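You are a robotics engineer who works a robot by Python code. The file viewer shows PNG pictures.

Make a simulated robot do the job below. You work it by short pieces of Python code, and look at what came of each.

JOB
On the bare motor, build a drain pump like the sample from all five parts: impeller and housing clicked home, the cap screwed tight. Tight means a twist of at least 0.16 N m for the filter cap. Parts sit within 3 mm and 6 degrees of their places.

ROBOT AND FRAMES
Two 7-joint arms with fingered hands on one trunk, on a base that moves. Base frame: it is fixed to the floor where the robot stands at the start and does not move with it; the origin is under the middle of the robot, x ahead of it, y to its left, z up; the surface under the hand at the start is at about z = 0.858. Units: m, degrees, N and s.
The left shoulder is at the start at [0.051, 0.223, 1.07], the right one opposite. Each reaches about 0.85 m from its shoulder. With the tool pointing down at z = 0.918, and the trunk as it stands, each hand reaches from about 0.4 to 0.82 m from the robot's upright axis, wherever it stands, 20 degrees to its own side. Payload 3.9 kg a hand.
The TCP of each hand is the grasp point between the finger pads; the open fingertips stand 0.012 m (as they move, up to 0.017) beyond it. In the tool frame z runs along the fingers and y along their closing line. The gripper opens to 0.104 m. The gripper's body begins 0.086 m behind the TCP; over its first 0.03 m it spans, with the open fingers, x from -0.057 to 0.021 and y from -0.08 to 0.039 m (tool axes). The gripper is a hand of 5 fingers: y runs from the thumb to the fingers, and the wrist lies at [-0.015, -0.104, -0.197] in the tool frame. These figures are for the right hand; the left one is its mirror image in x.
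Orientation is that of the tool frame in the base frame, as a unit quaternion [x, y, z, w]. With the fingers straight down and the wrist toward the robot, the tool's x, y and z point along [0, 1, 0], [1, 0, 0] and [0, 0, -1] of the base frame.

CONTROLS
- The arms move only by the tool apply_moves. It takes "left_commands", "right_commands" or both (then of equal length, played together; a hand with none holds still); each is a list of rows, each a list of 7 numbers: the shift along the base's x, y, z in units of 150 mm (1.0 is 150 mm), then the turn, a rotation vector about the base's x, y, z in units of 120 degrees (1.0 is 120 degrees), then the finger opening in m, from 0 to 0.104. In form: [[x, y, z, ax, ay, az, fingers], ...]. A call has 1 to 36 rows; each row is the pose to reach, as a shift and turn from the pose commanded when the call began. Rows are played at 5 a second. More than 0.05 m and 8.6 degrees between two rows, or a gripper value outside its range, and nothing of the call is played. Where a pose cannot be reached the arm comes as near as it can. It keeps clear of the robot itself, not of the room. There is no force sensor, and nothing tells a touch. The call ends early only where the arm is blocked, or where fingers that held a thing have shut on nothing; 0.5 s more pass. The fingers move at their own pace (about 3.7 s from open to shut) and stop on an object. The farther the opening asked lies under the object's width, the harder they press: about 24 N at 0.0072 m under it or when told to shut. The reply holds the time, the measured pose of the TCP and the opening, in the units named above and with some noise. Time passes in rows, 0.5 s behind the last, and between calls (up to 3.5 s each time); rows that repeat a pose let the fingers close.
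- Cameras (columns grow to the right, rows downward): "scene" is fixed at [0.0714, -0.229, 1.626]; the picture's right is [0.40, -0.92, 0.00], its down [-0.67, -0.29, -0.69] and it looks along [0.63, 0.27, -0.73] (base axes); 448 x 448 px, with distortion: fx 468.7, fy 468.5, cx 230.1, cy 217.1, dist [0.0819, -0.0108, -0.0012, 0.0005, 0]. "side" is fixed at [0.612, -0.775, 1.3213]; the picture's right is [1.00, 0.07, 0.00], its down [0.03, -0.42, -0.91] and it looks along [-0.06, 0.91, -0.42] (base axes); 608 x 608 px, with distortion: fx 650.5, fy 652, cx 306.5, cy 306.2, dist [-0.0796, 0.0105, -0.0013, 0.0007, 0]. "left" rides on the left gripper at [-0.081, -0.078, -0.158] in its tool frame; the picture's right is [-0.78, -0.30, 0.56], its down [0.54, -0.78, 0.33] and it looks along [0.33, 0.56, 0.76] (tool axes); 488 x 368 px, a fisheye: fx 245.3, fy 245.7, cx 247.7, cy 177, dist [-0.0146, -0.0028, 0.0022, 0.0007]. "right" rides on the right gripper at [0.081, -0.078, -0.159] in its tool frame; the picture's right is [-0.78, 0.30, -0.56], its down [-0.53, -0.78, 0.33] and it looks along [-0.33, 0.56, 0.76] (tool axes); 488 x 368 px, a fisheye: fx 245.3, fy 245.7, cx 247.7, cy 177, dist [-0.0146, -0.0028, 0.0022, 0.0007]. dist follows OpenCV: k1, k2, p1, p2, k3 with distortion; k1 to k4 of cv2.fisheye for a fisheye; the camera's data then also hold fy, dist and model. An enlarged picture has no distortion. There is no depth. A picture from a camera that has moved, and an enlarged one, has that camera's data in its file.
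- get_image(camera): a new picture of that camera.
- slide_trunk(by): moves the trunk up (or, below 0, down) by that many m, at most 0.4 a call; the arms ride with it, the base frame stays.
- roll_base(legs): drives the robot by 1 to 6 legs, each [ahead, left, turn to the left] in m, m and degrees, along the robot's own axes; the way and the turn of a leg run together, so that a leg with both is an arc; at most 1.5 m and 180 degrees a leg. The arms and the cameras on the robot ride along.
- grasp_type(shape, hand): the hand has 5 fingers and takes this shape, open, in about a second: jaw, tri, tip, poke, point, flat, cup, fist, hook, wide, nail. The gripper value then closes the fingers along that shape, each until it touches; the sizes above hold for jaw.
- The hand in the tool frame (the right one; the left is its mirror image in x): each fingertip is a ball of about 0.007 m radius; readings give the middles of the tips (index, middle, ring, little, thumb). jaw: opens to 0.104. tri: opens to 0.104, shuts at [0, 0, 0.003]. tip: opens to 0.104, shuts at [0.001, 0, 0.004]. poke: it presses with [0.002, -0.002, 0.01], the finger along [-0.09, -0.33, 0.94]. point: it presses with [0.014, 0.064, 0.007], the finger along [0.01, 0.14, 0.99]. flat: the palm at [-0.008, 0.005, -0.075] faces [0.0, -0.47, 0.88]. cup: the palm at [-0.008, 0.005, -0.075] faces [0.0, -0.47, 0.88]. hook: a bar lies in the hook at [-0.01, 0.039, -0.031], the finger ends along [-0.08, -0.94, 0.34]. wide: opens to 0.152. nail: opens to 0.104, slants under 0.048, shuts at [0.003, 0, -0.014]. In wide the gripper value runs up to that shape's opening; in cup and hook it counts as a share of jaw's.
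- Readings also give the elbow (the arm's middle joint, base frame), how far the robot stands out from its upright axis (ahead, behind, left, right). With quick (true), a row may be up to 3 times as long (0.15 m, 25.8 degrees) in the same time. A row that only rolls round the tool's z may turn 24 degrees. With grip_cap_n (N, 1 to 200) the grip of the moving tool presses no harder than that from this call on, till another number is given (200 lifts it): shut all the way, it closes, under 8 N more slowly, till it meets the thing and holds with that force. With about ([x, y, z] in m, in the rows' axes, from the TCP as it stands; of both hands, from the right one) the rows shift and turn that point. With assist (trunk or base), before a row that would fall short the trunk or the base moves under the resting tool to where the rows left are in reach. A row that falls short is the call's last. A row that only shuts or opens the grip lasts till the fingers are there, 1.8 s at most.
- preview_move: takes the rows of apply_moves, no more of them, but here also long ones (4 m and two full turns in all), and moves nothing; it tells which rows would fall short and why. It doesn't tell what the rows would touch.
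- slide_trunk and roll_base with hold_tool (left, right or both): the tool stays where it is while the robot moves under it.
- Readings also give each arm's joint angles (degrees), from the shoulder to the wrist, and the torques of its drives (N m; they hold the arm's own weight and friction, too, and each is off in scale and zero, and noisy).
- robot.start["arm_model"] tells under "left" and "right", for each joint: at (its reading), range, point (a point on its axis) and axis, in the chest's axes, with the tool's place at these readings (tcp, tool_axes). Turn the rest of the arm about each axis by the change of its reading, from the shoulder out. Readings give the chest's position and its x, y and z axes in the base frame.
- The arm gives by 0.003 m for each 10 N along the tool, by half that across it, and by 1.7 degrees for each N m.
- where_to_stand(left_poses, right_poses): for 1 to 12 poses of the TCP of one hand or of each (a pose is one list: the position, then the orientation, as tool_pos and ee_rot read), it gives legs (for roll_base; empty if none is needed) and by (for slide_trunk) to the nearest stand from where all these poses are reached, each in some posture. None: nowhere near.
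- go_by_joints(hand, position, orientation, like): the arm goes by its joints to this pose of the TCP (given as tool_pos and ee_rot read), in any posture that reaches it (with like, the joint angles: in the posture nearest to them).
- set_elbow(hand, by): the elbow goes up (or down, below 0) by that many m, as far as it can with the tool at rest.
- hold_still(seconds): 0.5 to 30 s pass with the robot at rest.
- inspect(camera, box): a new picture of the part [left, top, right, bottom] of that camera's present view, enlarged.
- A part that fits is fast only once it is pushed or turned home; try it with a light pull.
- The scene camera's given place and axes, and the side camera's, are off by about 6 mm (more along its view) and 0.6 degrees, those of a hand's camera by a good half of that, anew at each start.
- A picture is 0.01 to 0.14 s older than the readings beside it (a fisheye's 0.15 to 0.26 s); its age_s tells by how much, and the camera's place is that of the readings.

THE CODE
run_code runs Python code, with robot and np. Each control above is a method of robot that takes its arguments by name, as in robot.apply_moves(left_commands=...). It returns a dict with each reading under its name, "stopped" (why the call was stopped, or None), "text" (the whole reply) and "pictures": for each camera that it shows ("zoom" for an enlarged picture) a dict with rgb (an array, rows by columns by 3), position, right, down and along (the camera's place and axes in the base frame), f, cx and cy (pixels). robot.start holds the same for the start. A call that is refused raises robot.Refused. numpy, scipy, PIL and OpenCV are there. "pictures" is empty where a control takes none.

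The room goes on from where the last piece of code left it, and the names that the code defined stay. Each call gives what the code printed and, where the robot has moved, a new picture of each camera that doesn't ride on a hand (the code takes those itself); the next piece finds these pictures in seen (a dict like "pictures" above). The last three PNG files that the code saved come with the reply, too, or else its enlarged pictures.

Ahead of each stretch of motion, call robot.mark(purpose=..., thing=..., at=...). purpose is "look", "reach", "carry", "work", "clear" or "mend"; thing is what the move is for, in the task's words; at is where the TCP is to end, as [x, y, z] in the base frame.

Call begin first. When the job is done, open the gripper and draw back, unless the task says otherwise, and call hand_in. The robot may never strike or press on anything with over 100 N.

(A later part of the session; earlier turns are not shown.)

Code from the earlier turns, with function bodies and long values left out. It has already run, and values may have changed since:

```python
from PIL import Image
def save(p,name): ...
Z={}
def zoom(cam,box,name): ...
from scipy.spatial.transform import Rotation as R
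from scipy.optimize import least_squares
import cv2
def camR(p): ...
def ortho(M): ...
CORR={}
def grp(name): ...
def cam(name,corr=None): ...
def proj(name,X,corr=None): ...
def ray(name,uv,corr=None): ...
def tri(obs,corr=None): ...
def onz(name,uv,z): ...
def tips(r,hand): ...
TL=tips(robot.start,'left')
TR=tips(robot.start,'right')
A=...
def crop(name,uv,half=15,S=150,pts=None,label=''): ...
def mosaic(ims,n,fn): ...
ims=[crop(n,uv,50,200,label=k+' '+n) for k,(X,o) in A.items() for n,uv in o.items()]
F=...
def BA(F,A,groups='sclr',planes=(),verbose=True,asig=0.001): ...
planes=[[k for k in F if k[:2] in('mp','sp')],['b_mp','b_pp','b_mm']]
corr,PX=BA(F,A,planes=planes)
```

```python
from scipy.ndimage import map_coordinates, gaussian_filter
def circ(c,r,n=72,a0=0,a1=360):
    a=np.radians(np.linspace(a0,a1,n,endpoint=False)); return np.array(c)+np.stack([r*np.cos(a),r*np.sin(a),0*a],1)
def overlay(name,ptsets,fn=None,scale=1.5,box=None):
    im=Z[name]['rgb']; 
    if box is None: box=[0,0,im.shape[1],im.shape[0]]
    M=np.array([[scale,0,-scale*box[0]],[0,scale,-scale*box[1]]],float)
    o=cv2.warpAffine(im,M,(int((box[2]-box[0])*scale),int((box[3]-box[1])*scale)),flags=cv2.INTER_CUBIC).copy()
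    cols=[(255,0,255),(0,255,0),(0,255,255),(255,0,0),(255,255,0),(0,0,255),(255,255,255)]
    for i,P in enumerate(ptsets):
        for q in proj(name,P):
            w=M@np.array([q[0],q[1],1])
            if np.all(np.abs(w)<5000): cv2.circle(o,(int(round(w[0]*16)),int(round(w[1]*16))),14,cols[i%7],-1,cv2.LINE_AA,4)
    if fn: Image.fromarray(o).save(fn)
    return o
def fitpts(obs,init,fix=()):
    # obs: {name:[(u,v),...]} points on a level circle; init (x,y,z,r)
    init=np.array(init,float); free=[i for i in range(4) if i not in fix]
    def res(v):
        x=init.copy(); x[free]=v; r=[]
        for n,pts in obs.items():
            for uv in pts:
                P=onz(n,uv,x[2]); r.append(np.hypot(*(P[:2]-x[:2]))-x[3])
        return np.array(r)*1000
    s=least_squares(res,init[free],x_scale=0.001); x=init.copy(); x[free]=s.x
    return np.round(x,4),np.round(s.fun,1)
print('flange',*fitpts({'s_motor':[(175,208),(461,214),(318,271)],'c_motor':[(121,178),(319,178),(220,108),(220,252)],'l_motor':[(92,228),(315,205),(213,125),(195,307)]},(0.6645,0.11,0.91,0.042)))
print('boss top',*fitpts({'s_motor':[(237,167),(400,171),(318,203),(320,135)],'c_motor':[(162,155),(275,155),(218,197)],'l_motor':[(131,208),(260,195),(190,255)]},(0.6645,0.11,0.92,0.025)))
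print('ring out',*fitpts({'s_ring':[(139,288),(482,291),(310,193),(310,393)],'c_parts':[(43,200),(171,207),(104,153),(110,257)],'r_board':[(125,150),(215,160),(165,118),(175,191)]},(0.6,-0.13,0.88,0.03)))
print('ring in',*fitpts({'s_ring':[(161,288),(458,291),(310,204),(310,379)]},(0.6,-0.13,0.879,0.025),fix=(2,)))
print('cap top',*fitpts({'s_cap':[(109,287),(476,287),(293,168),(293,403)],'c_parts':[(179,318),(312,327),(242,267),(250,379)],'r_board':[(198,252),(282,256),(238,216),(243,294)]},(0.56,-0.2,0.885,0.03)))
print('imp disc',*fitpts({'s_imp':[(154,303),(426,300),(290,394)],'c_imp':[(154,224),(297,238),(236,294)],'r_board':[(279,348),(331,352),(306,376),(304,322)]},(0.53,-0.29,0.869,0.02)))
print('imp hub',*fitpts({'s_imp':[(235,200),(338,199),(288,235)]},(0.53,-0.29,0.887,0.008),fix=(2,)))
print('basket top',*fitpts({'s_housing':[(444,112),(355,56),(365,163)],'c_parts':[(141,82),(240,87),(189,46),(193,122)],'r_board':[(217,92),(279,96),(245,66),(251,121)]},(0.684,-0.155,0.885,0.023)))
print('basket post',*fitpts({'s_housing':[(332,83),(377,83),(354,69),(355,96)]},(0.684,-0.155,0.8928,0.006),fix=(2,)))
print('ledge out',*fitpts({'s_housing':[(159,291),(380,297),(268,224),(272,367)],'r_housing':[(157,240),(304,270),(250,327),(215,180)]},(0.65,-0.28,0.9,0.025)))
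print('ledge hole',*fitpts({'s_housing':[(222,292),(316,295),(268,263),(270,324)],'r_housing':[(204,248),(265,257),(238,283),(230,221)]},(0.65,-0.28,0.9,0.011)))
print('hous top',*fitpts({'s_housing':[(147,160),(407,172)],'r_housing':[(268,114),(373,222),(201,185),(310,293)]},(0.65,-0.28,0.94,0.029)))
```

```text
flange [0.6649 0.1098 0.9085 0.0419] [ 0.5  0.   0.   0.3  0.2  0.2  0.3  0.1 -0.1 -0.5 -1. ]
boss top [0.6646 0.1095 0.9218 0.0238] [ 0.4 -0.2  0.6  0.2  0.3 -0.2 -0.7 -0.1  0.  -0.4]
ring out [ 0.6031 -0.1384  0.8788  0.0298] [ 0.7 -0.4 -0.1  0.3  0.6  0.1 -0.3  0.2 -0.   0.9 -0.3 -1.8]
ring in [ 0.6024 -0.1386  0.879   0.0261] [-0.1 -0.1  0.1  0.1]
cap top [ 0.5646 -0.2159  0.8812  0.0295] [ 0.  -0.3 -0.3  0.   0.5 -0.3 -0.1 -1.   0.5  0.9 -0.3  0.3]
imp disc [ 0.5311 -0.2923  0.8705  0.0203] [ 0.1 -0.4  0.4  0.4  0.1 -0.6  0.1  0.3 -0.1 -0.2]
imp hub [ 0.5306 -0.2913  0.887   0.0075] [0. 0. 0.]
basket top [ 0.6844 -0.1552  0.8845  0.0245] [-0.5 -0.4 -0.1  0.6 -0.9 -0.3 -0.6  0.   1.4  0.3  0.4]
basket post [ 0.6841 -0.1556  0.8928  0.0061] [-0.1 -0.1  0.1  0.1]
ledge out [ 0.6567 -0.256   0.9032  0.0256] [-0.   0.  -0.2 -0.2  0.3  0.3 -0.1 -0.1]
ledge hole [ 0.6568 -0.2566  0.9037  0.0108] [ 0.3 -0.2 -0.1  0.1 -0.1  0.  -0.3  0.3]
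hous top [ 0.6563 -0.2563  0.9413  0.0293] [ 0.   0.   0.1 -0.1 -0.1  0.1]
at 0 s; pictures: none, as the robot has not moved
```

```python
def snap(name,P,P2,w=3,minG=6):
    im=Z[name]['rgb'].astype(float); a=proj(name,P); b=proj(name,P2)
    t=b-a; t/=np.linalg.norm(t,axis=1)[:,None]; nrm=np.stack([-t[:,1],t[:,0]],1)
    s=np.arange(-w-1,w+1.01,0.25); out=[]
    for q,n,tt in zip(a,nrm,t):
        if not(3<q[0]<im.shape[1]-4 and 3<q[1]<im.shape[0]-4): continue
        v=0
        for o in(-1,0,1):
            xy=q+o*tt+s[:,None]*n
            v=v+np.stack([map_coordinates(im[...,k],[xy[:,1],xy[:,0]],order=1,mode='nearest') for k in range(3)],1)/3
        g=np.linalg.norm(gaussian_filter(v,(2.5,0),order=(1,0),mode='nearest'),axis=1)*4
        i=4+np.argmax(g[4:-4])
        if g[i]>minG and 4<i<len(s)-5: out.append(q+s[i]*n)
    return out
def fitedge(names,init,w=3,fix=(),it=3,arcs=None):
    x=np.array(init,float); free=[i for i in range(4) if i not in fix]
    for _ in range(it):
        obs={}
        for n in names:
            c=cam(n)[0]; a0,a1=0,360
            if arcs is not None:
                az=np.degrees(np.arctan2(c[1]-x[1],c[0]-x[0])); a0,a1=az+arcs[0],az+arcs[1]
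            obs[n]=snap(n,circ(x[:3],x[3],60,a0,a1),circ(x[:3],x[3],60,a0+.1,a1+.1),w)
        rays=[ray(n,uv) for n in obs for uv in obs[n]]; C=np.array([r[0] for r in rays]); D=np.array([r[1] for r in rays])
        def res(v):
            y=x.copy(); y[free]=v; P=C+D*((y[2]-C[:,2])/D[:,2])[:,None]
            return 1000*(np.linalg.norm(P[:,:2]-y[:2],axis=1)-y[3])
        s=least_squares(res,x[free],x_scale=0.001,loss='cauchy',f_scale=0.25); x[free]=s.x
    return np.round(x,4),round(float(np.median(np.abs(s.fun))),2),len(C)
print('flange',fitedge(['s_motor','c_motor','l_motor'],(0.6649,0.1098,0.9085,0.0419),arcs=(90,270)))
print('boss',fitedge(['s_motor','c_motor','l_motor'],(0.6646,0.1095,0.9218,0.0238),arcs=(90,270)))
print('ring',fitedge(['s_ring','c_parts','r_board'],(0.6031,-0.1384,0.8788,0.0298),arcs=(80,280)))
print('cap',fitedge(['s_cap','c_parts','r_board'],(0.5646,-0.2159,0.8812,0.0295),arcs=(80,280)))
print('bask',fitedge(['s_housing','c_parts','r_board'],(0.6844,-0.1552,0.8845,0.024),arcs=(80,280)))
print('sample flange',*fitpts({'s_sample':[(205,331),(437,343),(320,385)],'c_sample':[(134,220),(308,226),(220,287)],'l_sample':[(102,305),(275,255),(190,350)]},(0.8,0.06,0.9085,0.042)))
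print('sample cap',*fitpts({'s_sample':[(264,119),(434,128),(348,154)],'c_sample':[(161,86),(289,88),(224,127)],'l_sample':[(72,190),(211,140),(140,210)]},(0.8,0.06,0.99,0.03)))
print('sample basket',*fitpts({'s_sample':[(271,184),(409,190),(375,212)],'c_sample':[(171,131),(276,135),(220,162)],'l_sample':[(105,235),(216,200),(160,243)]},(0.8,0.06,0.97,0.024)))
print('sample ring',*fitpts({'s_sample':[(239,320),(325,370),(385,362)],'c_sample':[(158,228),(283,228),(220,269)],'l_sample':[(247,263),(180,331),(120,315)]},(0.8,0.06,0.9085,0.03)))
print('sample imp',*fitpts({'s_sample':[(271,297),(382,303),(326,318)],'c_sample':[(179,204),(263,205),(220,230)],'l_sample':[(170,298),(215,262)]},(0.8,0.06,0.925,0.02)))
zoom('side',[455,255,555,355],'s_sample2')
zoom('side',[340,280,420,360],'s_motor2')
M0=np.array([0.6646,0.1098])
overlay('s_motor2',[circ([*M0,0.9085],0.042),circ([*M0,0.9085],0.025),circ([*M0,0.920],0.025),circ([*M0,0.922],0.0235),circ([*M0,0.922],0.003,12),circ([*M0,0.937],0.003,12)],'o1.png')
overlay('s_sample2',[],'o2.png')
```

```text
flange (array([0.6646, 0.1101, 0.9093, 0.0417]), 0.11, 155)
boss (array([0.6645, 0.1096, 0.9216, 0.0242]), 0.17, 159)
ring (array([ 0.6025, -0.1384,  0.8789,  0.03  ]), 0.11, 180)
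cap (array([ 0.5644, -0.2157,  0.8809,  0.0295]), 0.18, 163)
bask (array([ 0.6843, -0.1551,  0.884 ,  0.0241]), 0.22, 159)
sample flange [0.8143 0.0628 0.9087 0.0423] [ 0.1  0.5 -0.2  0.1  0.1  0.4 -0.5 -0.5  0. ]
sample cap [0.8157 0.0624 0.994  0.0294] [ 1.  -0.2  0.6  0.4 -0.7 -0.1  0.5  0.3 -1.8]
sample basket [0.8138 0.062  0.97   0.0252] [-1.1 -0.   0.4 -0.3 -1.1 -1.7  0.4  2.8  0.6]
sample ring [0.8155 0.064  0.9088 0.0308] [-0.3  0.4 -1.1 -0.9  0.2  1.   0.1 -0.8  1.5]
sample imp [0.8149 0.0637 0.9246 0.0205] [ 0.2  0.1 -0.4 -0.6  0.3  0.6  0.4 -0.8]
s_sample2 {'position': [0.612, -0.775, 1.3213], 'right': [0.9978, 0.0668, 0.0], 'down': [0.0278, -0.4151, -0.9094], 'along': [-0.0607, 0.9073, -0.416], 'f': 3865.8, 'cx': -885.9, 'cy': 310.1, 'age_s': 0.106, 'rgb': None} (608, 608, 3)
s_motor2 {'position': [0.612, -0.775, 1.3213], 'right': [0.9978, 0.0668, 0.0], 'down': [0.0278, -0.4151, -0.9094], 'along': [-0.0607, 0.9073, -0.416], 'f': 4923.5, 'cx': -253.8, 'cy': 199.1, 'age_s': 0.106, 'rgb': None} (608, 608, 3)
at 0 s; pictures: s_motor2.png, o1.png, o2.png
```

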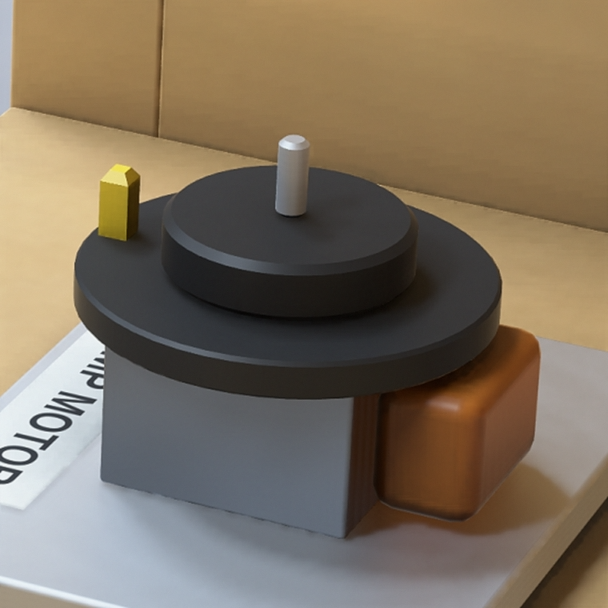

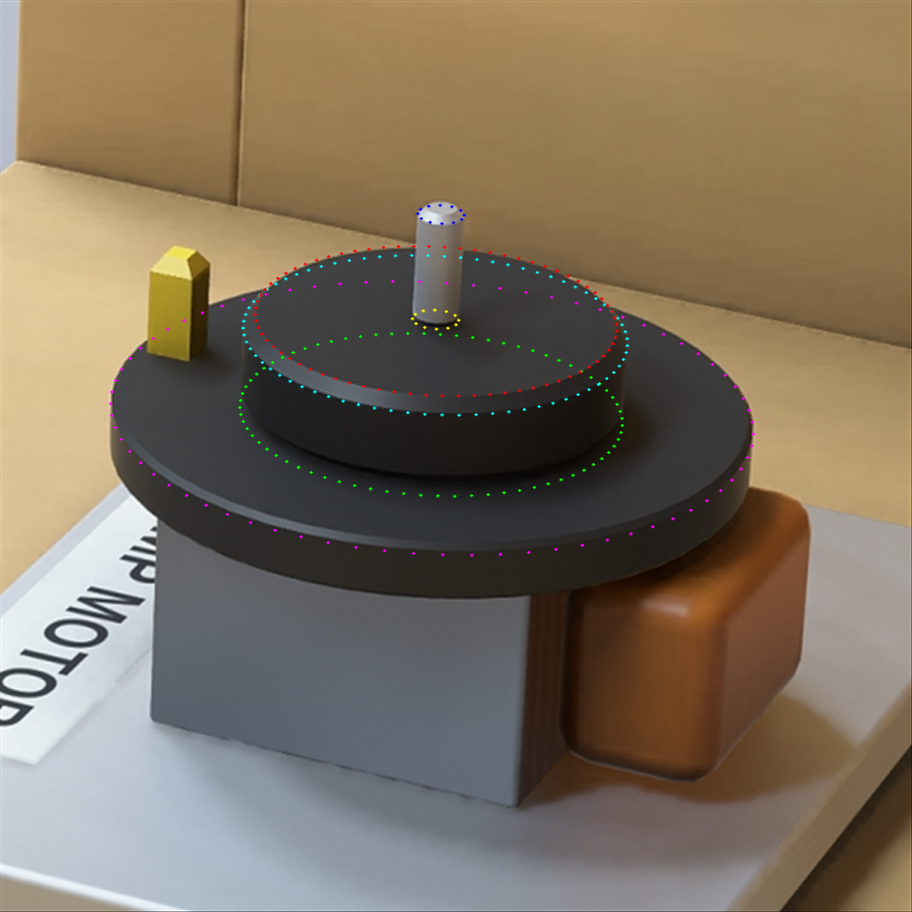

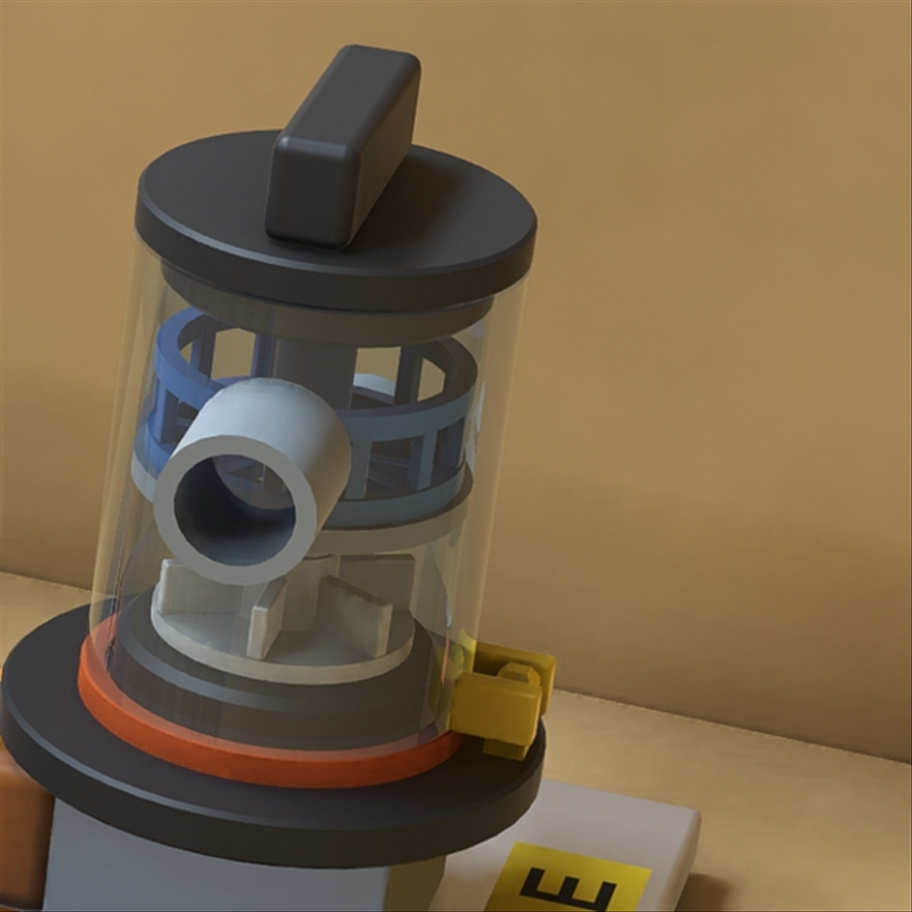

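```python
w0=onz('s_motor',(134,97),0.858); w1=onz('s_motor',(607,195),0.858)
d=(w1-w0)[:2]; d/=np.linalg.norm(d); nW=np.array([-d[1],d[0]]); print('wall',w0,w1,np.degrees(np.arctan2(d[1],d[0])),'dist',(w0[:2]-M0)@nW)
print('wall top corner',tri({'s_lhand':(453,533),'c_lhand':(171,247)}))
k=PX['key'][:2]-M0; print('key az',np.degrees(np.arctan2(k[1],k[0])),np.linalg.norm(k))
def az(a,b): return round(float(np.degrees(np.arctan2(b[1]-a[1],b[0]-a[0]))),1)
print('plate',az(PX['mp_mm'],PX['mp_pm']),az(PX['mp_mm'],PX['mp_mp']))
I0=np.array([0.5309,-0.2921])
for o in [{'s_imp':(154,248),'c_imp':(223,280)},{'s_imp':(423,244),'c_imp':(240,159)},{'s_imp':(213,331),'c_imp':(221,281)},{'s_imp':(351,331),'c_imp':(285,266)},{'s_imp':(154,248),'c_imp':(163,229)},{'s_imp':(423,244),'c_imp':(296,206)},{'s_imp':(360,167),'c_imp':(240,159)}]:
    P,e=tri(o); print('vane',np.round(P,4),e,az(I0,P))
for o in [{'s_cap':(197,262),'c_parts':(282,345)},{'s_cap':(386,128),'c_parts':(216,265)}]:
    print('bar',*tri(o))
print('bar edge',az(onz('s_cap',(236,353),0.881),onz('s_cap',(411,219),0.881)))
for o in [{'s_housing':(91,364),'r_housing':(129,366)},{'s_housing':(90,399),'r_housing':(160,388)}]:
    print('fork',*tri(o))
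print('fork edge',az(onz('s_housing',(141,395),0.88),onz('s_housing',(91,394),0.88)))
S0=np.array([0.8146,0.0630])
overlay('s_sample2',[circ([*S0,0.909],0.042),circ([*S0,0.910],0.030),circ([*S0,0.914],0.030),circ([*S0,0.923],0.02),circ([*S0,0.9515],0.0256),circ([*S0,0.9695],0.024),circ([*S0,0.994],0.030)],'o2.png')
overlay('s_imp',[circ([*I0,0.866],0.02),circ([*I0,0.869],0.02),circ([*I0,0.879],0.02),circ([*I0,0.888],0.0065),circ([*I0,0.882],0.0075)],'o1.png')
H0=np.array([0.6565,-0.2562])
overlay('s_housing',[circ([*H0,0.866],0.0293),circ([*H0,0.941],0.0293),circ([*H0,0.941],0.0256),circ([*H0,0.9035],0.0256)],'o3.png')
```

```text
wall [0.60877471 0.30640768 0.858     ] [0.76812946 0.23426701 0.858     ] -24.35649195332379 dist 0.15608596016456106
wall top corner (array([0.6076211 , 0.30950558, 1.12396989]), [np.float64(0.1), np.float64(0.1)])
key az 156.13038784148534 0.0361399303057603
plate -24.0 65.9
vane [ 0.5109 -0.294   0.8787] [np.float64(0.3), np.float64(0.3)] -174.5
vane [ 0.5506 -0.2905  0.879 ] [np.float64(0.1), np.float64(0.1)] 4.6
vane [ 0.5191 -0.2948  0.864 ] [np.float64(0.3), np.float64(0.3)] -167.1
vane [ 0.5352 -0.3068  0.87  ] [np.float64(7.9), np.float64(7.9)] -73.6
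vane [ 0.515  -0.2794  0.8728] [np.float64(8.2), np.float64(8.2)] 141.4
vane [ 0.546  -0.3046  0.8851] [np.float64(7.6), np.float64(7.6)] -39.5
vane [ 0.5417 -0.2896  0.8923] [np.float64(0.4), np.float64(0.4)] 13.3
bar [ 0.55037785 -0.23300797  0.89684643] [np.float64(0.8), np.float64(0.8)]
bar [ 0.5780425  -0.19573039  0.89666018] [np.float64(0.0), np.float64(0.0)]
bar edge 54.2
fork [ 0.61647615 -0.24982028  0.87520107] [np.float64(0.8), np.float64(0.8)]
fork [ 0.61627752 -0.26185792  0.87493354] [np.float64(0.6), np.float64(0.6)]
fork edge -177.9
at 0 s; pictures: o2.png, o1.png, o3.png
```

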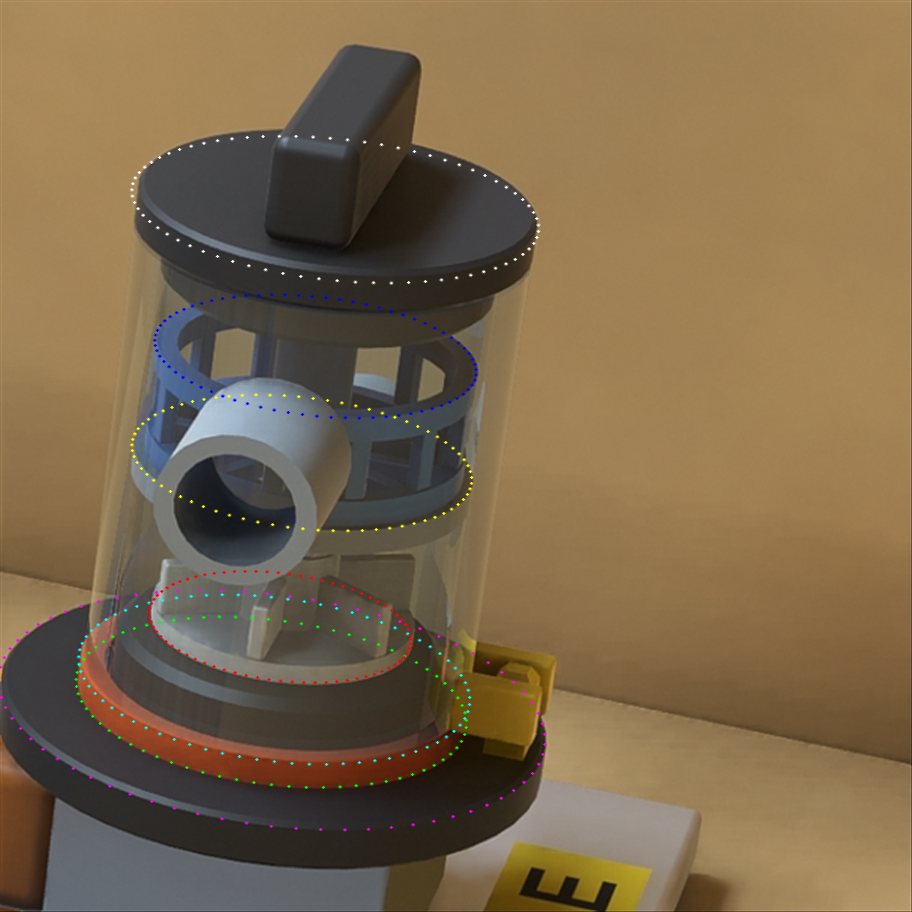

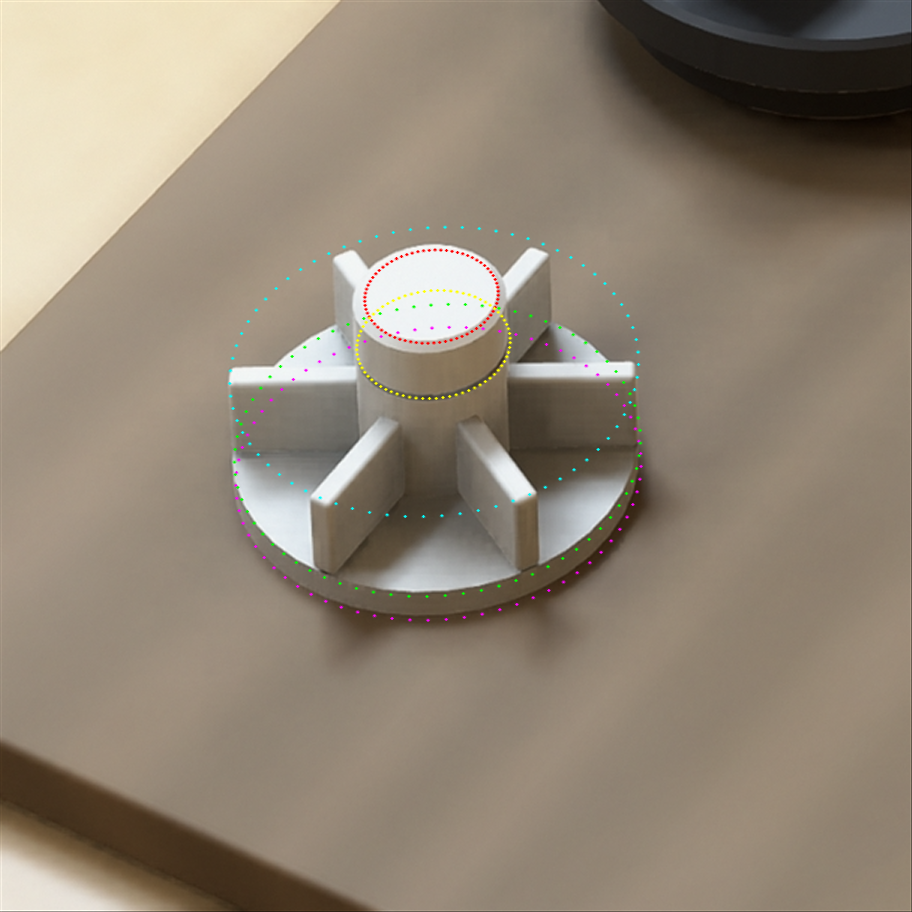

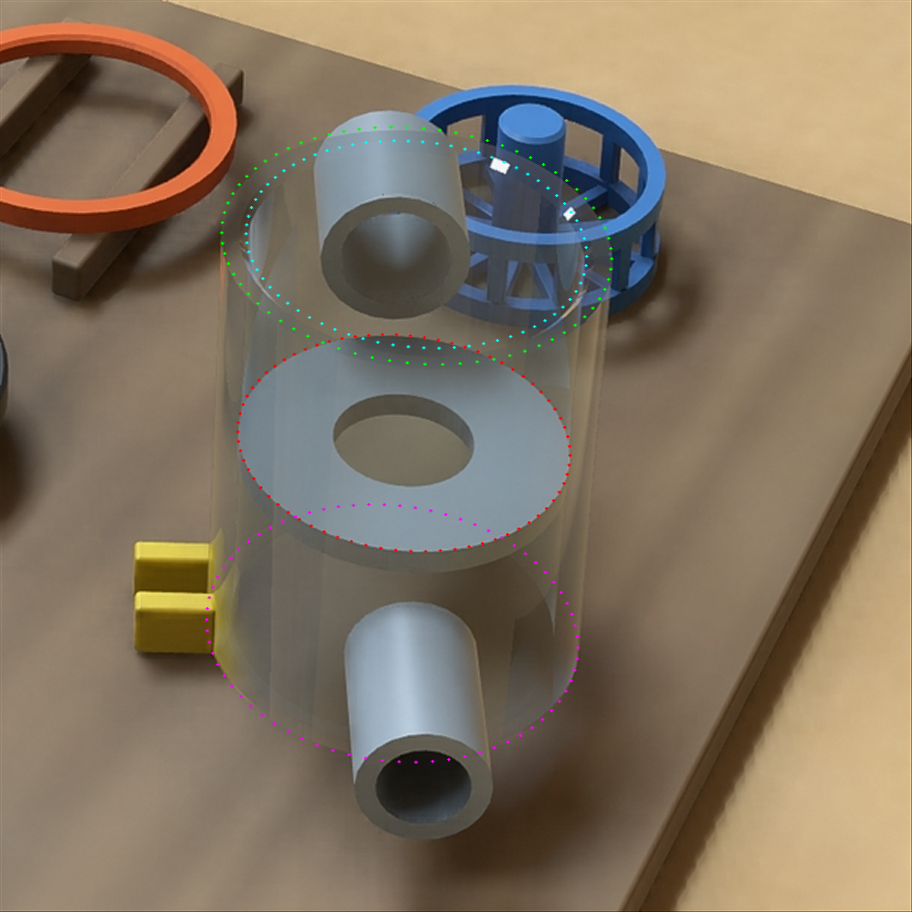

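```python
R0=R.from_matrix(np.array([[0,1,0],[1,0,0],[0,0,-1]],float).T)
def Q(yaw): return R.from_euler('z',yaw,degrees=True)*R0
CMD={'right':[np.array(robot.start['right_tool_pos']),R.from_quat(robot.start['right_ee_rot']),0.104],
     'left':[np.array(robot.start['left_tool_pos']),R.from_quat(robot.start['left_ee_rot']),0.104]}
def asR(q): return q if isinstance(q,R) else Q(q)
def row(p,q,g,hand='right'):
    p0,q0,_=CMD[hand]
    return [*((np.array(p)-p0)/0.15),*((asR(q)*q0.inv()).as_rotvec(degrees=True)/120),float(g)]
def prev(ws,hand='right'):
    r=robot.preview_move(**{hand+'_commands':[[float(v) for v in row(p,q,g,hand)] for p,q,g in ws]}); return r
r=prev([([0.6025,-0.1384,0.885],-10,0.08),([0.6025,-0.1384,0.97],-10,0.08),([*M0,0.97],40,0.08),([*M0,0.925],40,0.08)]); print(r)
for z in (0.94,1.01):
    print(z,prev([([*M0,z],y,0.08) for y in range(0,181,15)])['text'])
    print(z,prev([([*M0,z],y,0.08) for y in range(30,-151,-15)])['text'])
```

```text
{'stopped': None, 'text': 'every row is in reach\nright fingertips at the last pose, as now bent (base frame): [[0.704, 0.152, 0.923], [0.716, 0.14, 0.922], [0.727, 0.127, 0.926], [0.735, 0.114, 0.945], [0.619, 0.072, 0.924]]', 'every row is in reach': '', 'right fingertips at the last pose, as now bent (base frame)': [[0.704, 0.152, 0.923], [0.716, 0.14, 0.922], [0.727, 0.127, 0.926], [0.735, 0.114, 0.945], [0.619, 0.072, 0.924]], 'pictures': {}}
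0.94 right hand would fall short: row 4, 5, 6, 7, 8, 9, 10, 11, 12, 13 (row 4: joint 7 at its end (1 is at the shoulder); short by 0.001 m and 4.0 degrees; no clear posture reaches the last pose from here; it does with the base 0.3 m ahead and 0.0 to the left; with assist the robot looks for a place from which the rows are in reach)
right fingertips at the last pose, as now bent (base frame): [[0.606, 0.104, 0.938], [0.605, 0.121, 0.937], [0.605, 0.138, 0.941], [0.607, 0.153, 0.96], [0.723, 0.11, 0.939]]
0.94 right hand would fall short: row 5, 6, 7, 8, 9, 10, 11, 12, 13 (row 5: joint 2 at its end (1 is at the shoulder); short by 0.002 m and 8.0 degrees; no clear posture reaches the last pose from here; it does with the base 0.3 m ahead and 0.0 to the left; with assist the robot looks for a place from which the rows are in reach)
right fingertips at the last pose, as now bent (base frame): [[0.617, 0.076, 0.938], [0.607, 0.09, 0.937], [0.599, 0.105, 0.941], [0.593, 0.119, 0.96], [0.715, 0.14, 0.939]]
1.01 right hand would fall short: row 4, 5, 6, 7, 8, 9, 10, 11, 12, 13 (row 4: joint 7 at its end (1 is at the shoulder); short by 0.0 m and 8.0 degrees; no clear posture reaches the last pose from here; it does with the base 0.3 m ahead and 0.0 to the left; with assist the robot looks for a place from which the rows are in reach)
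right fingertips at the last pose, as now bent (base frame): [[0.606, 0.104, 1.008], [0.605, 0.121, 1.007], [0.605, 0.138, 1.011], [0.607, 0.153, 1.03], [0.723, 0.11, 1.009]]
1.01 right hand would fall short: row 4, 5, 6, 7, 8, 9, 10, 11, 12, 13 (row 4: the arm would meet the robot's body; short by 0.0 m and 3.0 degrees; no clear posture reaches the last pose from here; it does with the base 0.212 m ahead and 0.212 to the left; with assist the robot looks for a place from which the rows are in reach)
right fingertips at the last pose, as now bent (base frame): [[0.617, 0.076, 1.008], [0.607, 0.09, 1.007], [0.599, 0.105, 1.011], [0.593, 0.119, 1.03], [0.715, 0.14, 1.009]]
at 0 s; pictures: scene, side
```

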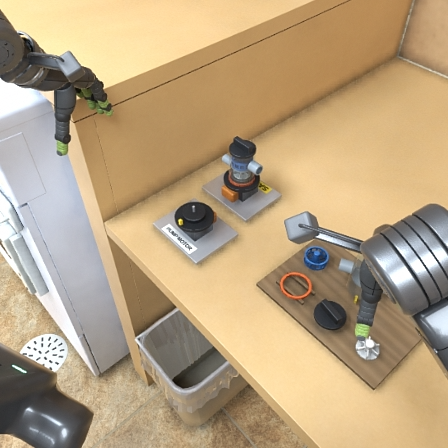

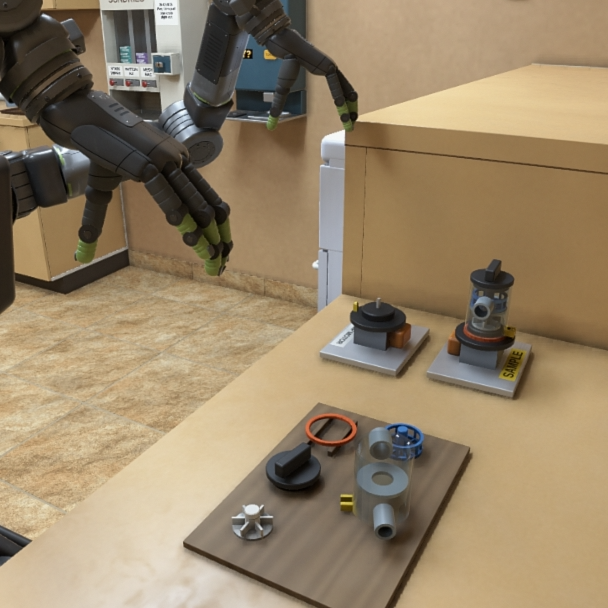

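```python
AM=robot.start['arm_model']
def rodr(ax,a):
    K=np.array([[0,-ax[2],ax[1]],[ax[2],0,-ax[0]],[-ax[1],ax[0],0]]); return np.eye(3)+np.sin(a)*K+(1-np.cos(a))*K@K
AMn={h:{k:np.array(v,float) for k,v in AM[h].items()} for h in AM}
for h in AMn: AMn[h]['axis']/=np.linalg.norm(AMn[h]['axis'],axis=1)[:,None]
CH=(np.array(robot.start['chest position']),ortho(np.array(robot.start['chest axes'])).T)
def fk(q,hand='right',ch=None):
    m=AMn[hand]; cp,cR=ch or CH; Rm=cR.copy(); t=cp.copy(); pts=[];axs=[]
    for i in range(7):
        p=m['point'][i]; pts.append(Rm@p+t); axs.append(Rm@m['axis'][i])
        Ri=rodr(m['axis'][i],np.radians(q[i]-m['at'][i])); t=t+Rm@(p-Ri@p); Rm=Rm@Ri
    return Rm@m['tcp']+t,Rm@m['tool_axes'].T,np.array(pts),np.array(axs)
def ik(p,q,q0,hand='right',ch=None,margin=3,it=80):
    m=AMn[hand]; lo=m['range'][:,0]+margin; hi=m['range'][:,1]-margin; x=np.clip(np.array(q0,float),lo,hi); Rt=asR(q).as_matrix()
    for _ in range(it):
        P,Rm,pts,axs=fk(x,hand,ch); e=np.r_[np.array(p)-P,0.3*R.from_matrix(Rt@Rm.T).as_rotvec()]
        if np.linalg.norm(e)<2e-4: break
        J=np.vstack([np.cross(axs,P-pts).T,0.3*axs.T]); w=np.ones(7)
        for _2 in range(3):
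            Jw=J*w; dq=np.degrees(Jw.T@np.linalg.solve(Jw@Jw.T+1e-4*np.eye(6),e))
            bad=((x<=lo)&(dq<0))|((x>=hi)&(dq>0))
            if not bad.any(): break
            w[bad]=0
        dq*=min(1,15/max(1e-9,np.abs(dq).max())); x=np.clip(x+dq,lo,hi)
    return x,np.linalg.norm(e)
print(fk(robot.start['right_joint angles'])[:3])
rng=np.random.default_rng(0)
def feas(p,yaw,ch,n=10,hand='right'):
    out={}
    for br in (1,-1):
        for _ in range(n):
            q0=[rng.uniform(40,130),rng.uniform(0,70),rng.uniform(-80,60),rng.uniform(30,110),rng.uniform(-160,160),br*80,rng.uniform(-160,160)]
            x,e=ik(p,yaw,q0,hand,ch,it=40)
            if e<1e-3 and np.sign(x[5])==br: out[br]=x;break
    return out
for dz in (0,0.1,0.19):
    ch=(CH[0]+[0,0,dz],CH[1])
    for z in (0.94,1.01):
        print(dz,z,' '.join(f"{y}:{''.join('+' if b>0 else '-' for b in feas([*M0,z],y,ch))}" for y in range(-75,181,15)))
```

```text
(array([ 0.44524215, -0.25985025,  1.13638335]), array([[ 4.97816565e-04,  9.99965268e-01,  1.40276319e-03],
       [ 1.00000005e+00, -4.85204161e-04, -1.53016355e-04],
       [-1.60453571e-04,  1.40283703e-03, -9.99965554e-01]]), array([[ 0.05057671, -0.15389933,  1.07072082],
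       [ 0.05057522, -0.22339932,  1.07070008],
       [ 0.11110481, -0.30030334,  1.07979954],
       [ 0.26130997, -0.47082207,  1.11651457],
       [ 0.29657063, -0.41607937,  1.19067663],
       [ 0.34054142, -0.27478779,  1.33356326],
       [ 0.37361021, -0.27478417,  1.28968679]]))
0 0.94 -75: -60: -45: -30: -15:+- 0:+- 15:+- 30:+- 45:+- 60:+- 75: 90: 105: 120: 135: 150: 165: 180:
0 1.01 -75: -60: -45: -30: -15: 0:+- 15:+- 30:+- 45:+- 60: 75: 90: 105: 120: 135: 150: 165: 180:
0.1 0.94 -75: -60: -45: -30: -15:+- 0:+- 15:+- 30:+- 45:+- 60:+- 75: 90: 105: 120: 135: 150: 165: 180:
0.1 1.01 -75: -60: -45: -30: -15:+- 0:+- 15:+- 30:+- 45:+- 60:+- 75: 90: 105: 120: 135: 150: 165: 180:
0.19 0.94 -75: -60: -45: -30: -15: 0:+- 15:+- 30:+- 45:+- 60: 75: 90: 105: 120: 135: 150: 165: 180:
0.19 1.01 -75: -60: -45: -30: -15:+- 0:+- 15:- 30:+- 45:+- 60:+- 75: 90: 105: 120: 135: 150: 165: 180:
at 0 s; pictures: none, as the robot has not moved
```

```python
def chest(dx=0,dy=0,dz=0,h=0):
    Rz=R.from_euler('z',h,degrees=True).as_matrix(); return (Rz@CH[0]+[dx,dy,dz],Rz@CH[1])
def sweep(p,y0,q0,ch,hand='right'):
    x0,e=ik(p,y0,q0,hand,ch,it=200)
    if e>1e-3: return None
    out=[]
    for s in(-5,5):
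        x=x0;y=y0
        while abs(y-y0)<300:
            x2,e=ik(p,y+s,x,hand,ch,it=30)
            if e>1e-3: break
            x=x2;y+=s
        out.append((y,np.round(x).astype(int).tolist()))
    return out
qR=np.array(robot.start['right_joint angles']); qRf=qR+[0,0,0,0,180,-2*qR[5],180]; qL=np.array(robot.start['left_joint angles'])
for st in [(0,0,0),(0,0,0.1),(0.05,0.05,0.1),(0.08,0.1,0.1),(0.08,0.1,0.19),(0.12,0.2,0.1),(0.12,0.2,0.19),(0.18,0.25,0.19)]:
    print(st,'+',sweep([*M0,1.01],15,qR,chest(*st)))
    print(st,'-',sweep([*M0,1.01],15,qRf,chest(*st)))
    print(st,'L',sweep([*M0,1.01],-15,qL,chest(*st),'left'))
for nm,p in [('ring',[0.6025,-0.138,0.885]),('imp',[0.531,-0.292,0.89]),('hous',[0.6565,-0.256,0.93]),('bask',[0.684,-0.155,0.89]),('cap',[0.564,-0.216,0.89])]:
    for dz in (0,0.1): print(nm,dz,sweep(p,0,qR,chest(0,0,dz)))
zoom('left',[395,265,488,368],'l_base')
```

```text
(0, 0, 0) + [(-5, [108, -19, -71, 29, -129, 82, -129]), (35, [111, -8, -87, 36, -90, 65, -169])]
(0, 0, 0) - [(-5, [108, -19, -71, 29, 51, -82, 51]), (55, [107, -16, -55, 16, 76, -73, -25])]
(0, 0, 0) L [(-80, [103, 7, -44, 22, 82, -95, -62]), (75, [109, -8, -80, 24, 49, -112, 96])]
(0, 0, 0.1) + [(-15, [97, -19, -75, 32, -137, 82, -114]), (35, [93, -6, -67, 45, -119, 66, -167])]
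(0, 0, 0.1) - [(-15, [97, -19, -75, 32, 43, -82, 66]), (65, [97, -15, -57, 17, 80, -68, -39])]
(0, 0, 0.1) L [(-90, [97, 4, -48, 15, 86, -93, -80]), (85, [99, -13, -68, 17, 34, -109, 105])]
(0.05, 0.05, 0.1) + [(-55, [96, -19, -73, 37, -143, 109, -80]), (45, [89, 9, -68, 70, -113, 70, -168])]
(0.05, 0.05, 0.1) - [(-55, [96, -19, -73, 37, 37, -109, 100]), (100, [96, -8, -59, 23, 95, -87, -70])]
(0.05, 0.05, 0.1) L [(-115, [96, 1, -52, 20, 91, -104, -92]), (100, [107, -18, -124, 18, 99, -112, 128])]
(0.08, 0.1, 0.1) + [(-85, [109, -17, -108, 36, -94, 112, -49]), (50, [96, 22, -80, 82, -100, 62, -169])]
(0.08, 0.1, 0.1) - [(-85, [108, -17, -108, 36, 86, -112, 131]), (125, [97, -6, -62, 21, 100, -103, -94])]
(0.08, 0.1, 0.1) L [(-130, [98, -7, -56, 15, 93, -108, -102]), (95, [110, -18, -119, 31, 99, -112, 136])]
(0.08, 0.1, 0.19) + [(-90, [93, -20, -93, 28, -117, 112, -47]), (50, [87, 22, -83, 82, -107, 55, -169])]
(0.08, 0.1, 0.19) - [(-90, [93, -20, -93, 28, 63, -112, 133]), (125, [90, -6, -67, 18, 101, -96, -100])]
(0.08, 0.1, 0.19) L [(-130, [91, -9, -61, 10, 94, -101, -110]), (100, [95, -20, -102, 22, 76, -112, 139])]
(0.12, 0.2, 0.1) + [(-140, [118, -9, -142, 41, -38, 112, -8]), (45, [82, 37, -62, 100, -108, 74, -167])]
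(0.12, 0.2, 0.1) - [(-135, [119, -8, -140, 44, 138, -111, 169]), (175, [114, -3, -141, 33, 161, -112, -150])]
(0.12, 0.2, 0.1) L [(-135, [99, -19, -58, 11, 95, -105, -100]), (65, [107, -20, -97, 47, 73, -112, 126])]
(0.12, 0.2, 0.19) + [(-285, [120, 28, -135, 87, -29, 31, 122]), (50, [98, 40, -100, 98, -98, 44, -169])]
(0.12, 0.2, 0.19) - [(-130, [110, -8, -138, 46, 129, -103, 169]), (200, [102, -5, -126, 31, 131, -112, -169])]
(0.12, 0.2, 0.19) L [(-135, [91, -20, -64, 8, 97, -98, -106]), (65, [91, -20, -90, 47, 55, -111, 127])]
(0.18, 0.25, 0.19) + [(-285, [108, 49, -113, 103, -66, 41, 144]), (50, [86, 54, -85, 113, -105, 52, -169])]
(0.18, 0.25, 0.19) - [(-95, [102, 18, -105, 91, 85, -112, 166]), (225, [102, 15, -107, 74, 106, -112, -167])]
(0.18, 0.25, 0.19) L [(-150, [90, -20, -80, 24, 111, -99, -105]), (45, [89, -19, -89, 65, 50, -112, 123])]
ring 0 [(-120, [109, -7, -131, 30, -67, 112, -34]), (35, [82, 38, -63, 90, -111, 70, -168])]
ring 0.1 [(-125, [91, -13, -104, 7, -100, 111, -37]), (40, [103, 37, -114, 86, -91, 33, -169])]
imp 0 [(-300, [137, 54, -144, 91, -35, 44, 124]), (25, [72, 64, -54, 106, -105, 69, -167])]
imp 0.1 [(-300, [98, 62, -105, 89, -62, 46, 133]), (30, [105, 65, -114, 102, -98, 35, -169])]
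hous 0 [(-105, [105, 4, -100, 23, -111, 112, -64]), (20, [94, 44, -73, 76, -103, 67, -169])]
hous 0.1 [(-105, [89, 4, -64, 25, -150, 111, -64]), (20, [81, 44, -70, 76, -110, 59, -169])]
bask 0 [(-80, [95, -5, -67, 25, -149, 106, -80]), (25, [88, 29, -68, 68, -111, 66, -169])]
bask 0.1 [(-80, [87, -8, -65, 16, -155, 95, -77]), (25, [80, 29, -73, 66, -114, 55, -169])]
cap 0 [(-155, [115, 6, -142, 40, -43, 112, -6]), (30, [78, 51, -59, 100, -109, 71, -166])]
cap 0.1 [(-300, [114, 45, -131, 86, -44, 32, 131]), (35, [87, 54, -89, 97, -104, 46, -169])]
l_base {'position': [0.4771, 0.1556, 1.3257], 'right': [-0.2949, -0.7768, -0.5564], 'down': [-0.7778, 0.5334, -0.3325], 'along': [0.555, 0.3348, -0.7616], 'f': 285.5, 'cx': -124.5, 'cy': -124.5, 'age_s': 0.225, 'rgb': None} (488, 488, 3)
at 0 s; pictures: l_base.png
```

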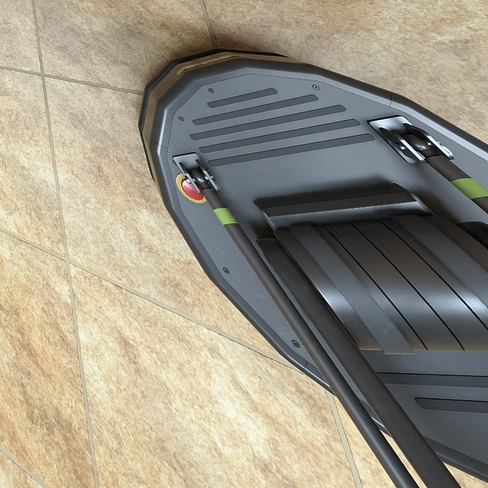

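```python
def fray(key,uv,g):
    p=Z[key]; K=np.array([[p['f'],0,p['cx']],[0,p['fy'],p['cy']],[0,0,1]])
    if p.get('model')=='fisheye': u=cv2.fisheye.undistortPoints(np.array([[uv]],float),K,np.array(p['dist'],float))[0,0]
    else: u=cv2.undistortPoints(np.array([[uv]],float),K,np.array(p['dist'],float))[0,0]
    d=np.array([u[0],u[1],1])@camR(p); return np.array(p['position']),d/np.linalg.norm(d)
def fz(key,uv,z):
    c,d=fray(key,uv,None); return np.round(c+d*(z-c[2])/d[2],3)
def ftri(obs):
    A_=np.zeros((3,3));b=np.zeros(3)
    for k,uv in obs.items():
        c,d=fray(k,uv,None); M=np.eye(3)-np.outer(d,d); A_+=M;b+=M@c
    return np.round(np.linalg.solve(A_,b),3)
Z['scene0']=seen['scene'];Z['side0']=seen['side']
print({k:v for k,v in seen['scene'].items() if k!='rgb'})
for uv in [(475,276),(450,280),(425,298),(408,325),(407,360)]: print('base',fz('left0',uv,0.05),fz('left0',uv,0.25))
for uv in [(20,254),(55,261),(80,288),(92,315),(88,350)]: print('baseR',fz('right0',uv,0.05),fz('right0',uv,0.25))
print('bin',ftri({'scene0':(137,338),'left0':(349,255)}),ftri({'scene0':(180,398),'left0':(406,249)}))
print('washer',[fz('left0',(329,276),0.0),fz('scene0',(98,377),0.0)],[fz('left0',(205,303),z) for z in (0.5,0.7,0.9)],[fz('left0',(230,297),z) for z in (0.7,1.0)])
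print('table edge',fz('left0',(296,242),0.858),fz('left0',(480,219),0.858))
c_,d_=ray('s_lhand',(455,410)); print('cab top',c_+d_*(0.3095-c_[1])/d_[1])
print(robot.where_to_stand(right_poses=[[*M0,1.01,*Q(y).as_quat()] for y in (-135,-90,-45,0,45)]))
def yawpath(p,ys,q0,ch):
    x=q0
    for y in ys:
        x,e=ik(p,y,x,'right',ch,it=200); P,_,pts,_=fk(x,'right',ch); print(y,np.round(x).astype(int),round(e,4),np.round(pts[3],2),np.round(pts[5],2))
yawpath([*M0,1.01],range(45,-151,-15),qR,chest(0.15,0.22,0.17))
```

```text
{'position': array([ 0.0714, -0.229 ,  1.626 ]), 'right': array([ 0.3984, -0.9172,  0.    ]), 'down': array([-0.6667, -0.2896, -0.6868]), 'along': array([ 0.6299,  0.2736, -0.7269]), 'f': 468.7, 'cx': 230.1, 'cy': 217.1, 'fy': 468.5, 'dist': array([ 0.0819, -0.0108, -0.0012,  0.0005,  0.    ]), 'model': 'radial', 'age_s': 0.08}
base [ 0.195 -0.187  0.05 ] [ 0.239 -0.133  0.25 ]
base [ 0.257 -0.061  0.05 ] [ 0.292 -0.027  0.25 ]
base [0.249 0.088 0.05 ] [0.284 0.098 0.25 ]
base [0.165 0.213 0.05 ] [0.214 0.204 0.25 ]
base [-0.016  0.277  0.05 ] [0.062 0.258 0.25 ]
baseR [0.185 0.202 0.05 ] [0.214 0.141 0.25 ]
baseR [0.263 0.027 0.05 ] [ 0.281 -0.006  0.25 ]
baseR [ 0.216 -0.137  0.05 ] [ 0.241 -0.144  0.25 ]
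baseR [ 0.124 -0.24   0.05 ] [ 0.164 -0.23   0.25 ]
baseR [-0.059 -0.282  0.05 ] [ 0.01  -0.265  0.25 ]
bin [0.599 0.297 0.375] [0.503 0.097 0.364]
washer [array([0.596, 0.498, 0.   ]), array([0.571, 0.502, 0.   ])] [array([0.64, 0.93, 0.5 ]), array([0.601, 0.742, 0.7  ]), array([0.561, 0.555, 0.9  ])] [array([0.591, 0.632, 0.7  ]), array([0.536, 0.403, 1.   ])]
table edge [0.613 0.312 0.858] [ 0.455 -0.029  0.858]
cab top [0.60717606 0.3095     1.1630101 ]
{'stopped': None, 'text': 'legs: [[0.225, 0.225, 0.0]]\nby: 0.0', 'legs': [[0.225, 0.225, 0.0]], 'by': 0.0, 'pictures': {}}
45 [  70   43  -60  108 -115   69 -167] 0.0 [ 0.43 -0.21  1.13] [0.6  0.03 1.21]
30 [  70   41  -61  112 -126   75 -147] 0.0 [ 0.43 -0.21  1.13] [0.58 0.04 1.21]
15 [  70   39  -62  114 -135   84 -130] 0.0 [ 0.44 -0.19  1.12] [0.57 0.07 1.21]
0 [  71   35  -63  115 -142   94 -115] 0.0001 [ 0.45 -0.17  1.12] [0.56 0.09 1.21]
-15 [  71   30  -64  113 -147  105 -102] 0.0001 [ 0.47 -0.15  1.11] [0.56 0.12 1.21]
-30 [  77   27  -71  109 -143  112  -85] 0.0 [ 0.48 -0.13  1.14] [0.57 0.15 1.21]
-45 [  90   24  -86  104 -130  112  -63] 0.0002 [ 0.5  -0.12  1.2 ] [0.58 0.17 1.21]
-60 [  98   20  -96   98 -117  111  -46] 0.0001 [ 0.52 -0.1   1.24] [0.6  0.19 1.21]
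-75 [ 102   16 -101   90 -106  112  -33] 0.0 [ 0.52 -0.07  1.26] [0.62 0.21 1.21]
-90 [ 104   12 -105   83  -96  112  -23] 0.0 [ 0.52 -0.05  1.27] [0.65 0.21 1.21]
-105 [ 106    9 -108   75  -86  112  -13] 0.0 [ 0.52 -0.04  1.28] [0.68 0.21 1.21]
-120 [ 106    7 -111   67  -77  112   -4] 0.0 [ 0.53 -0.03  1.28] [0.7  0.21 1.21]
-135 [ 106    6 -113   61  -68  112    6] 0.0 [ 0.53 -0.02  1.28] [0.73 0.19 1.21]
-150 [ 106    6 -114   55  -60  111   16] 0.0 [ 0.53 -0.02  1.28] [0.75 0.17 1.21]
at 0 s; pictures: scene, side
```

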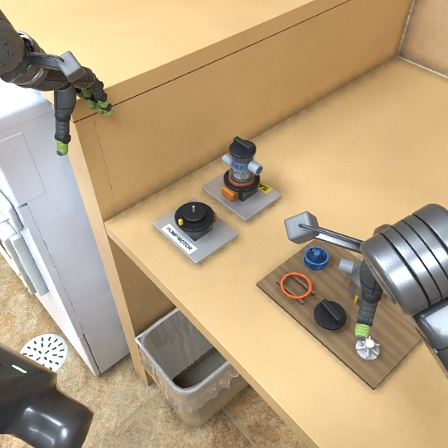

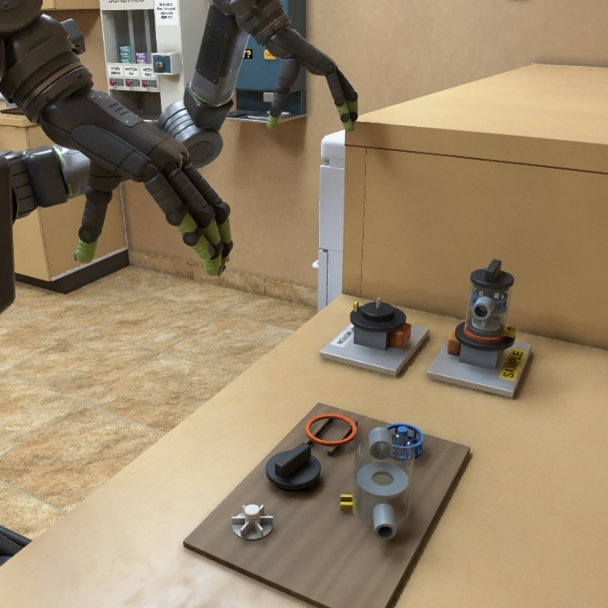

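```python
G0=np.array([0.6025,-0.1384])
def brief(r,hand='right'):
    q=R.from_quat(r[hand+'_ee_rot']); e=(q*R0.inv()).as_euler('zyx',degrees=True)
    print('t',r['clock'],'stop',r['stopped'],'pos',r[hand+'_tool_pos'],'yaw/tilt',np.round(e,2),'w',r[hand+'_grip_width'],'\n  q',r[hand+'_joint angles'],'tau',r[hand+'_joint torques'],'\n  tips',r[hand+'_fingertips'],'chest',r['chest position'])
robot.mark(purpose='reach',thing='seal ring',at=[0.6025,-0.1384,0.884])
r=robot.slide_trunk(by=0.17,hold_tool='right'); print(r['text'])
if r['stopped'] is None and r['left_tool_pos'][2]>1.28:
    r=robot.roll_base(legs=[[0.15,0.22,0]]); print(r['text'])
```

```text
clock: 3.3
left_tool_pos: [0.553, 0.2366, 1.337]
left_ee_rot: [0.707, 0.708, -0.003, -0.001]
left_grip_width: 0.1037
left_shape: jaw
left_fingertips: [[-0.0058, 0.0587, 0.0032], [0.0111, 0.0593, 0.0035], [0.0273, 0.0596, 0.0001], [0.0437, 0.0571, -0.0182], [0.0001, -0.059, 0.0015]]
left_joint angles: [94.7, 25.4, -33.6, 74.8, 46.8, -115.4, 24.2]
left_joint torques: [17.62, 2.17, 5.22, 1.5, -0.42, 0.91, 0.05]
left_elbow: [0.311, 0.3546, 1.2888]
right_tool_pos: [0.4486, -0.2597, 1.1324]
right_ee_rot: [0.707, 0.707, -0.001, -0.001]
right_grip_width: 0.1038
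right_shape: jaw
right_fingertips: [[0.0062, 0.0584, 0.0031], [-0.0106, 0.0587, 0.0043], [-0.0283, 0.0588, -0.0001], [-0.0426, 0.057, -0.0195], [-0.0003, -0.0587, 0.0019]]
right_joint angles: [76.7, 61.7, -56.3, 121.2, -115.0, 90.4, -127.5]
right_joint torques: [10.51, 2.79, 8.07, 0.02, -0.42, -0.47, 0.15]
right_elbow: [0.1769, -0.5059, 1.2152]
trunk travel left (down, up): [-0.362, 0.029]
robot x, y, heading: [0.0018, -0.0018, 0.0]
stands out: [0.63, 0.326, 0.43, 0.58]
chest position: [-0.0267, 0.0008, 1.2466]
chest axes: [[1.0, 0.0, -0.006], [0.0, 1.0, 0.0006], [0.006, -0.0006, 1.0]]
clock: 5.8
left_tool_pos: [0.7035, 0.4611, 1.3385]
left_ee_rot: [0.709, 0.705, -0.002, -0.001]
left_grip_width: 0.1037
left_shape: jaw
left_fingertips: [[-0.0058, 0.0587, 0.0032], [0.0111, 0.0593, 0.0035], [0.0273, 0.0596, 0.0001], [0.0437, 0.0571, -0.0182], [0.0001, -0.059, 0.0015]]
left_joint angles: [94.7, 25.4, -33.6, 74.8, 46.9, -115.4, 24.2]
left_joint torques: [17.07, 2.45, 5.43, 1.98, -0.44, 0.83, 0.13]
left_elbow: [0.4616, 0.5792, 1.2881]
right_tool_pos: [0.5947, -0.0358, 1.1341]
right_ee_rot: [0.709, 0.705, -0.001, 0.0]
right_grip_width: 0.1038
right_shape: jaw
right_fingertips: [[0.0062, 0.0584, 0.0031], [-0.0106, 0.0587, 0.0043], [-0.0283, 0.0588, -0.0001], [-0.0426, 0.057, -0.0195], [-0.0003, -0.0587, 0.0019]]
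right_joint angles: [76.8, 61.6, -56.3, 121.2, -115.0, 90.6, -127.4]
right_joint torques: [10.18, 3.07, 8.03, -0.04, -0.5, -0.5, 0.19]
right_elbow: [0.3279, -0.2759, 1.2161]
trunk travel left (down, up): [-0.36, 0.031]
robot x, y, heading: [0.1468, 0.2252, -0.4]
stands out: [0.63, 0.326, 0.43, 0.58]
chest position: [0.1223, 0.2259, 1.2457]
chest axes: [[1.0, -0.0053, -0.0061], [0.0053, 1.0, 0.0004], [0.0061, -0.0004, 1.0]]
at 6 s; pictures: scene, side
```

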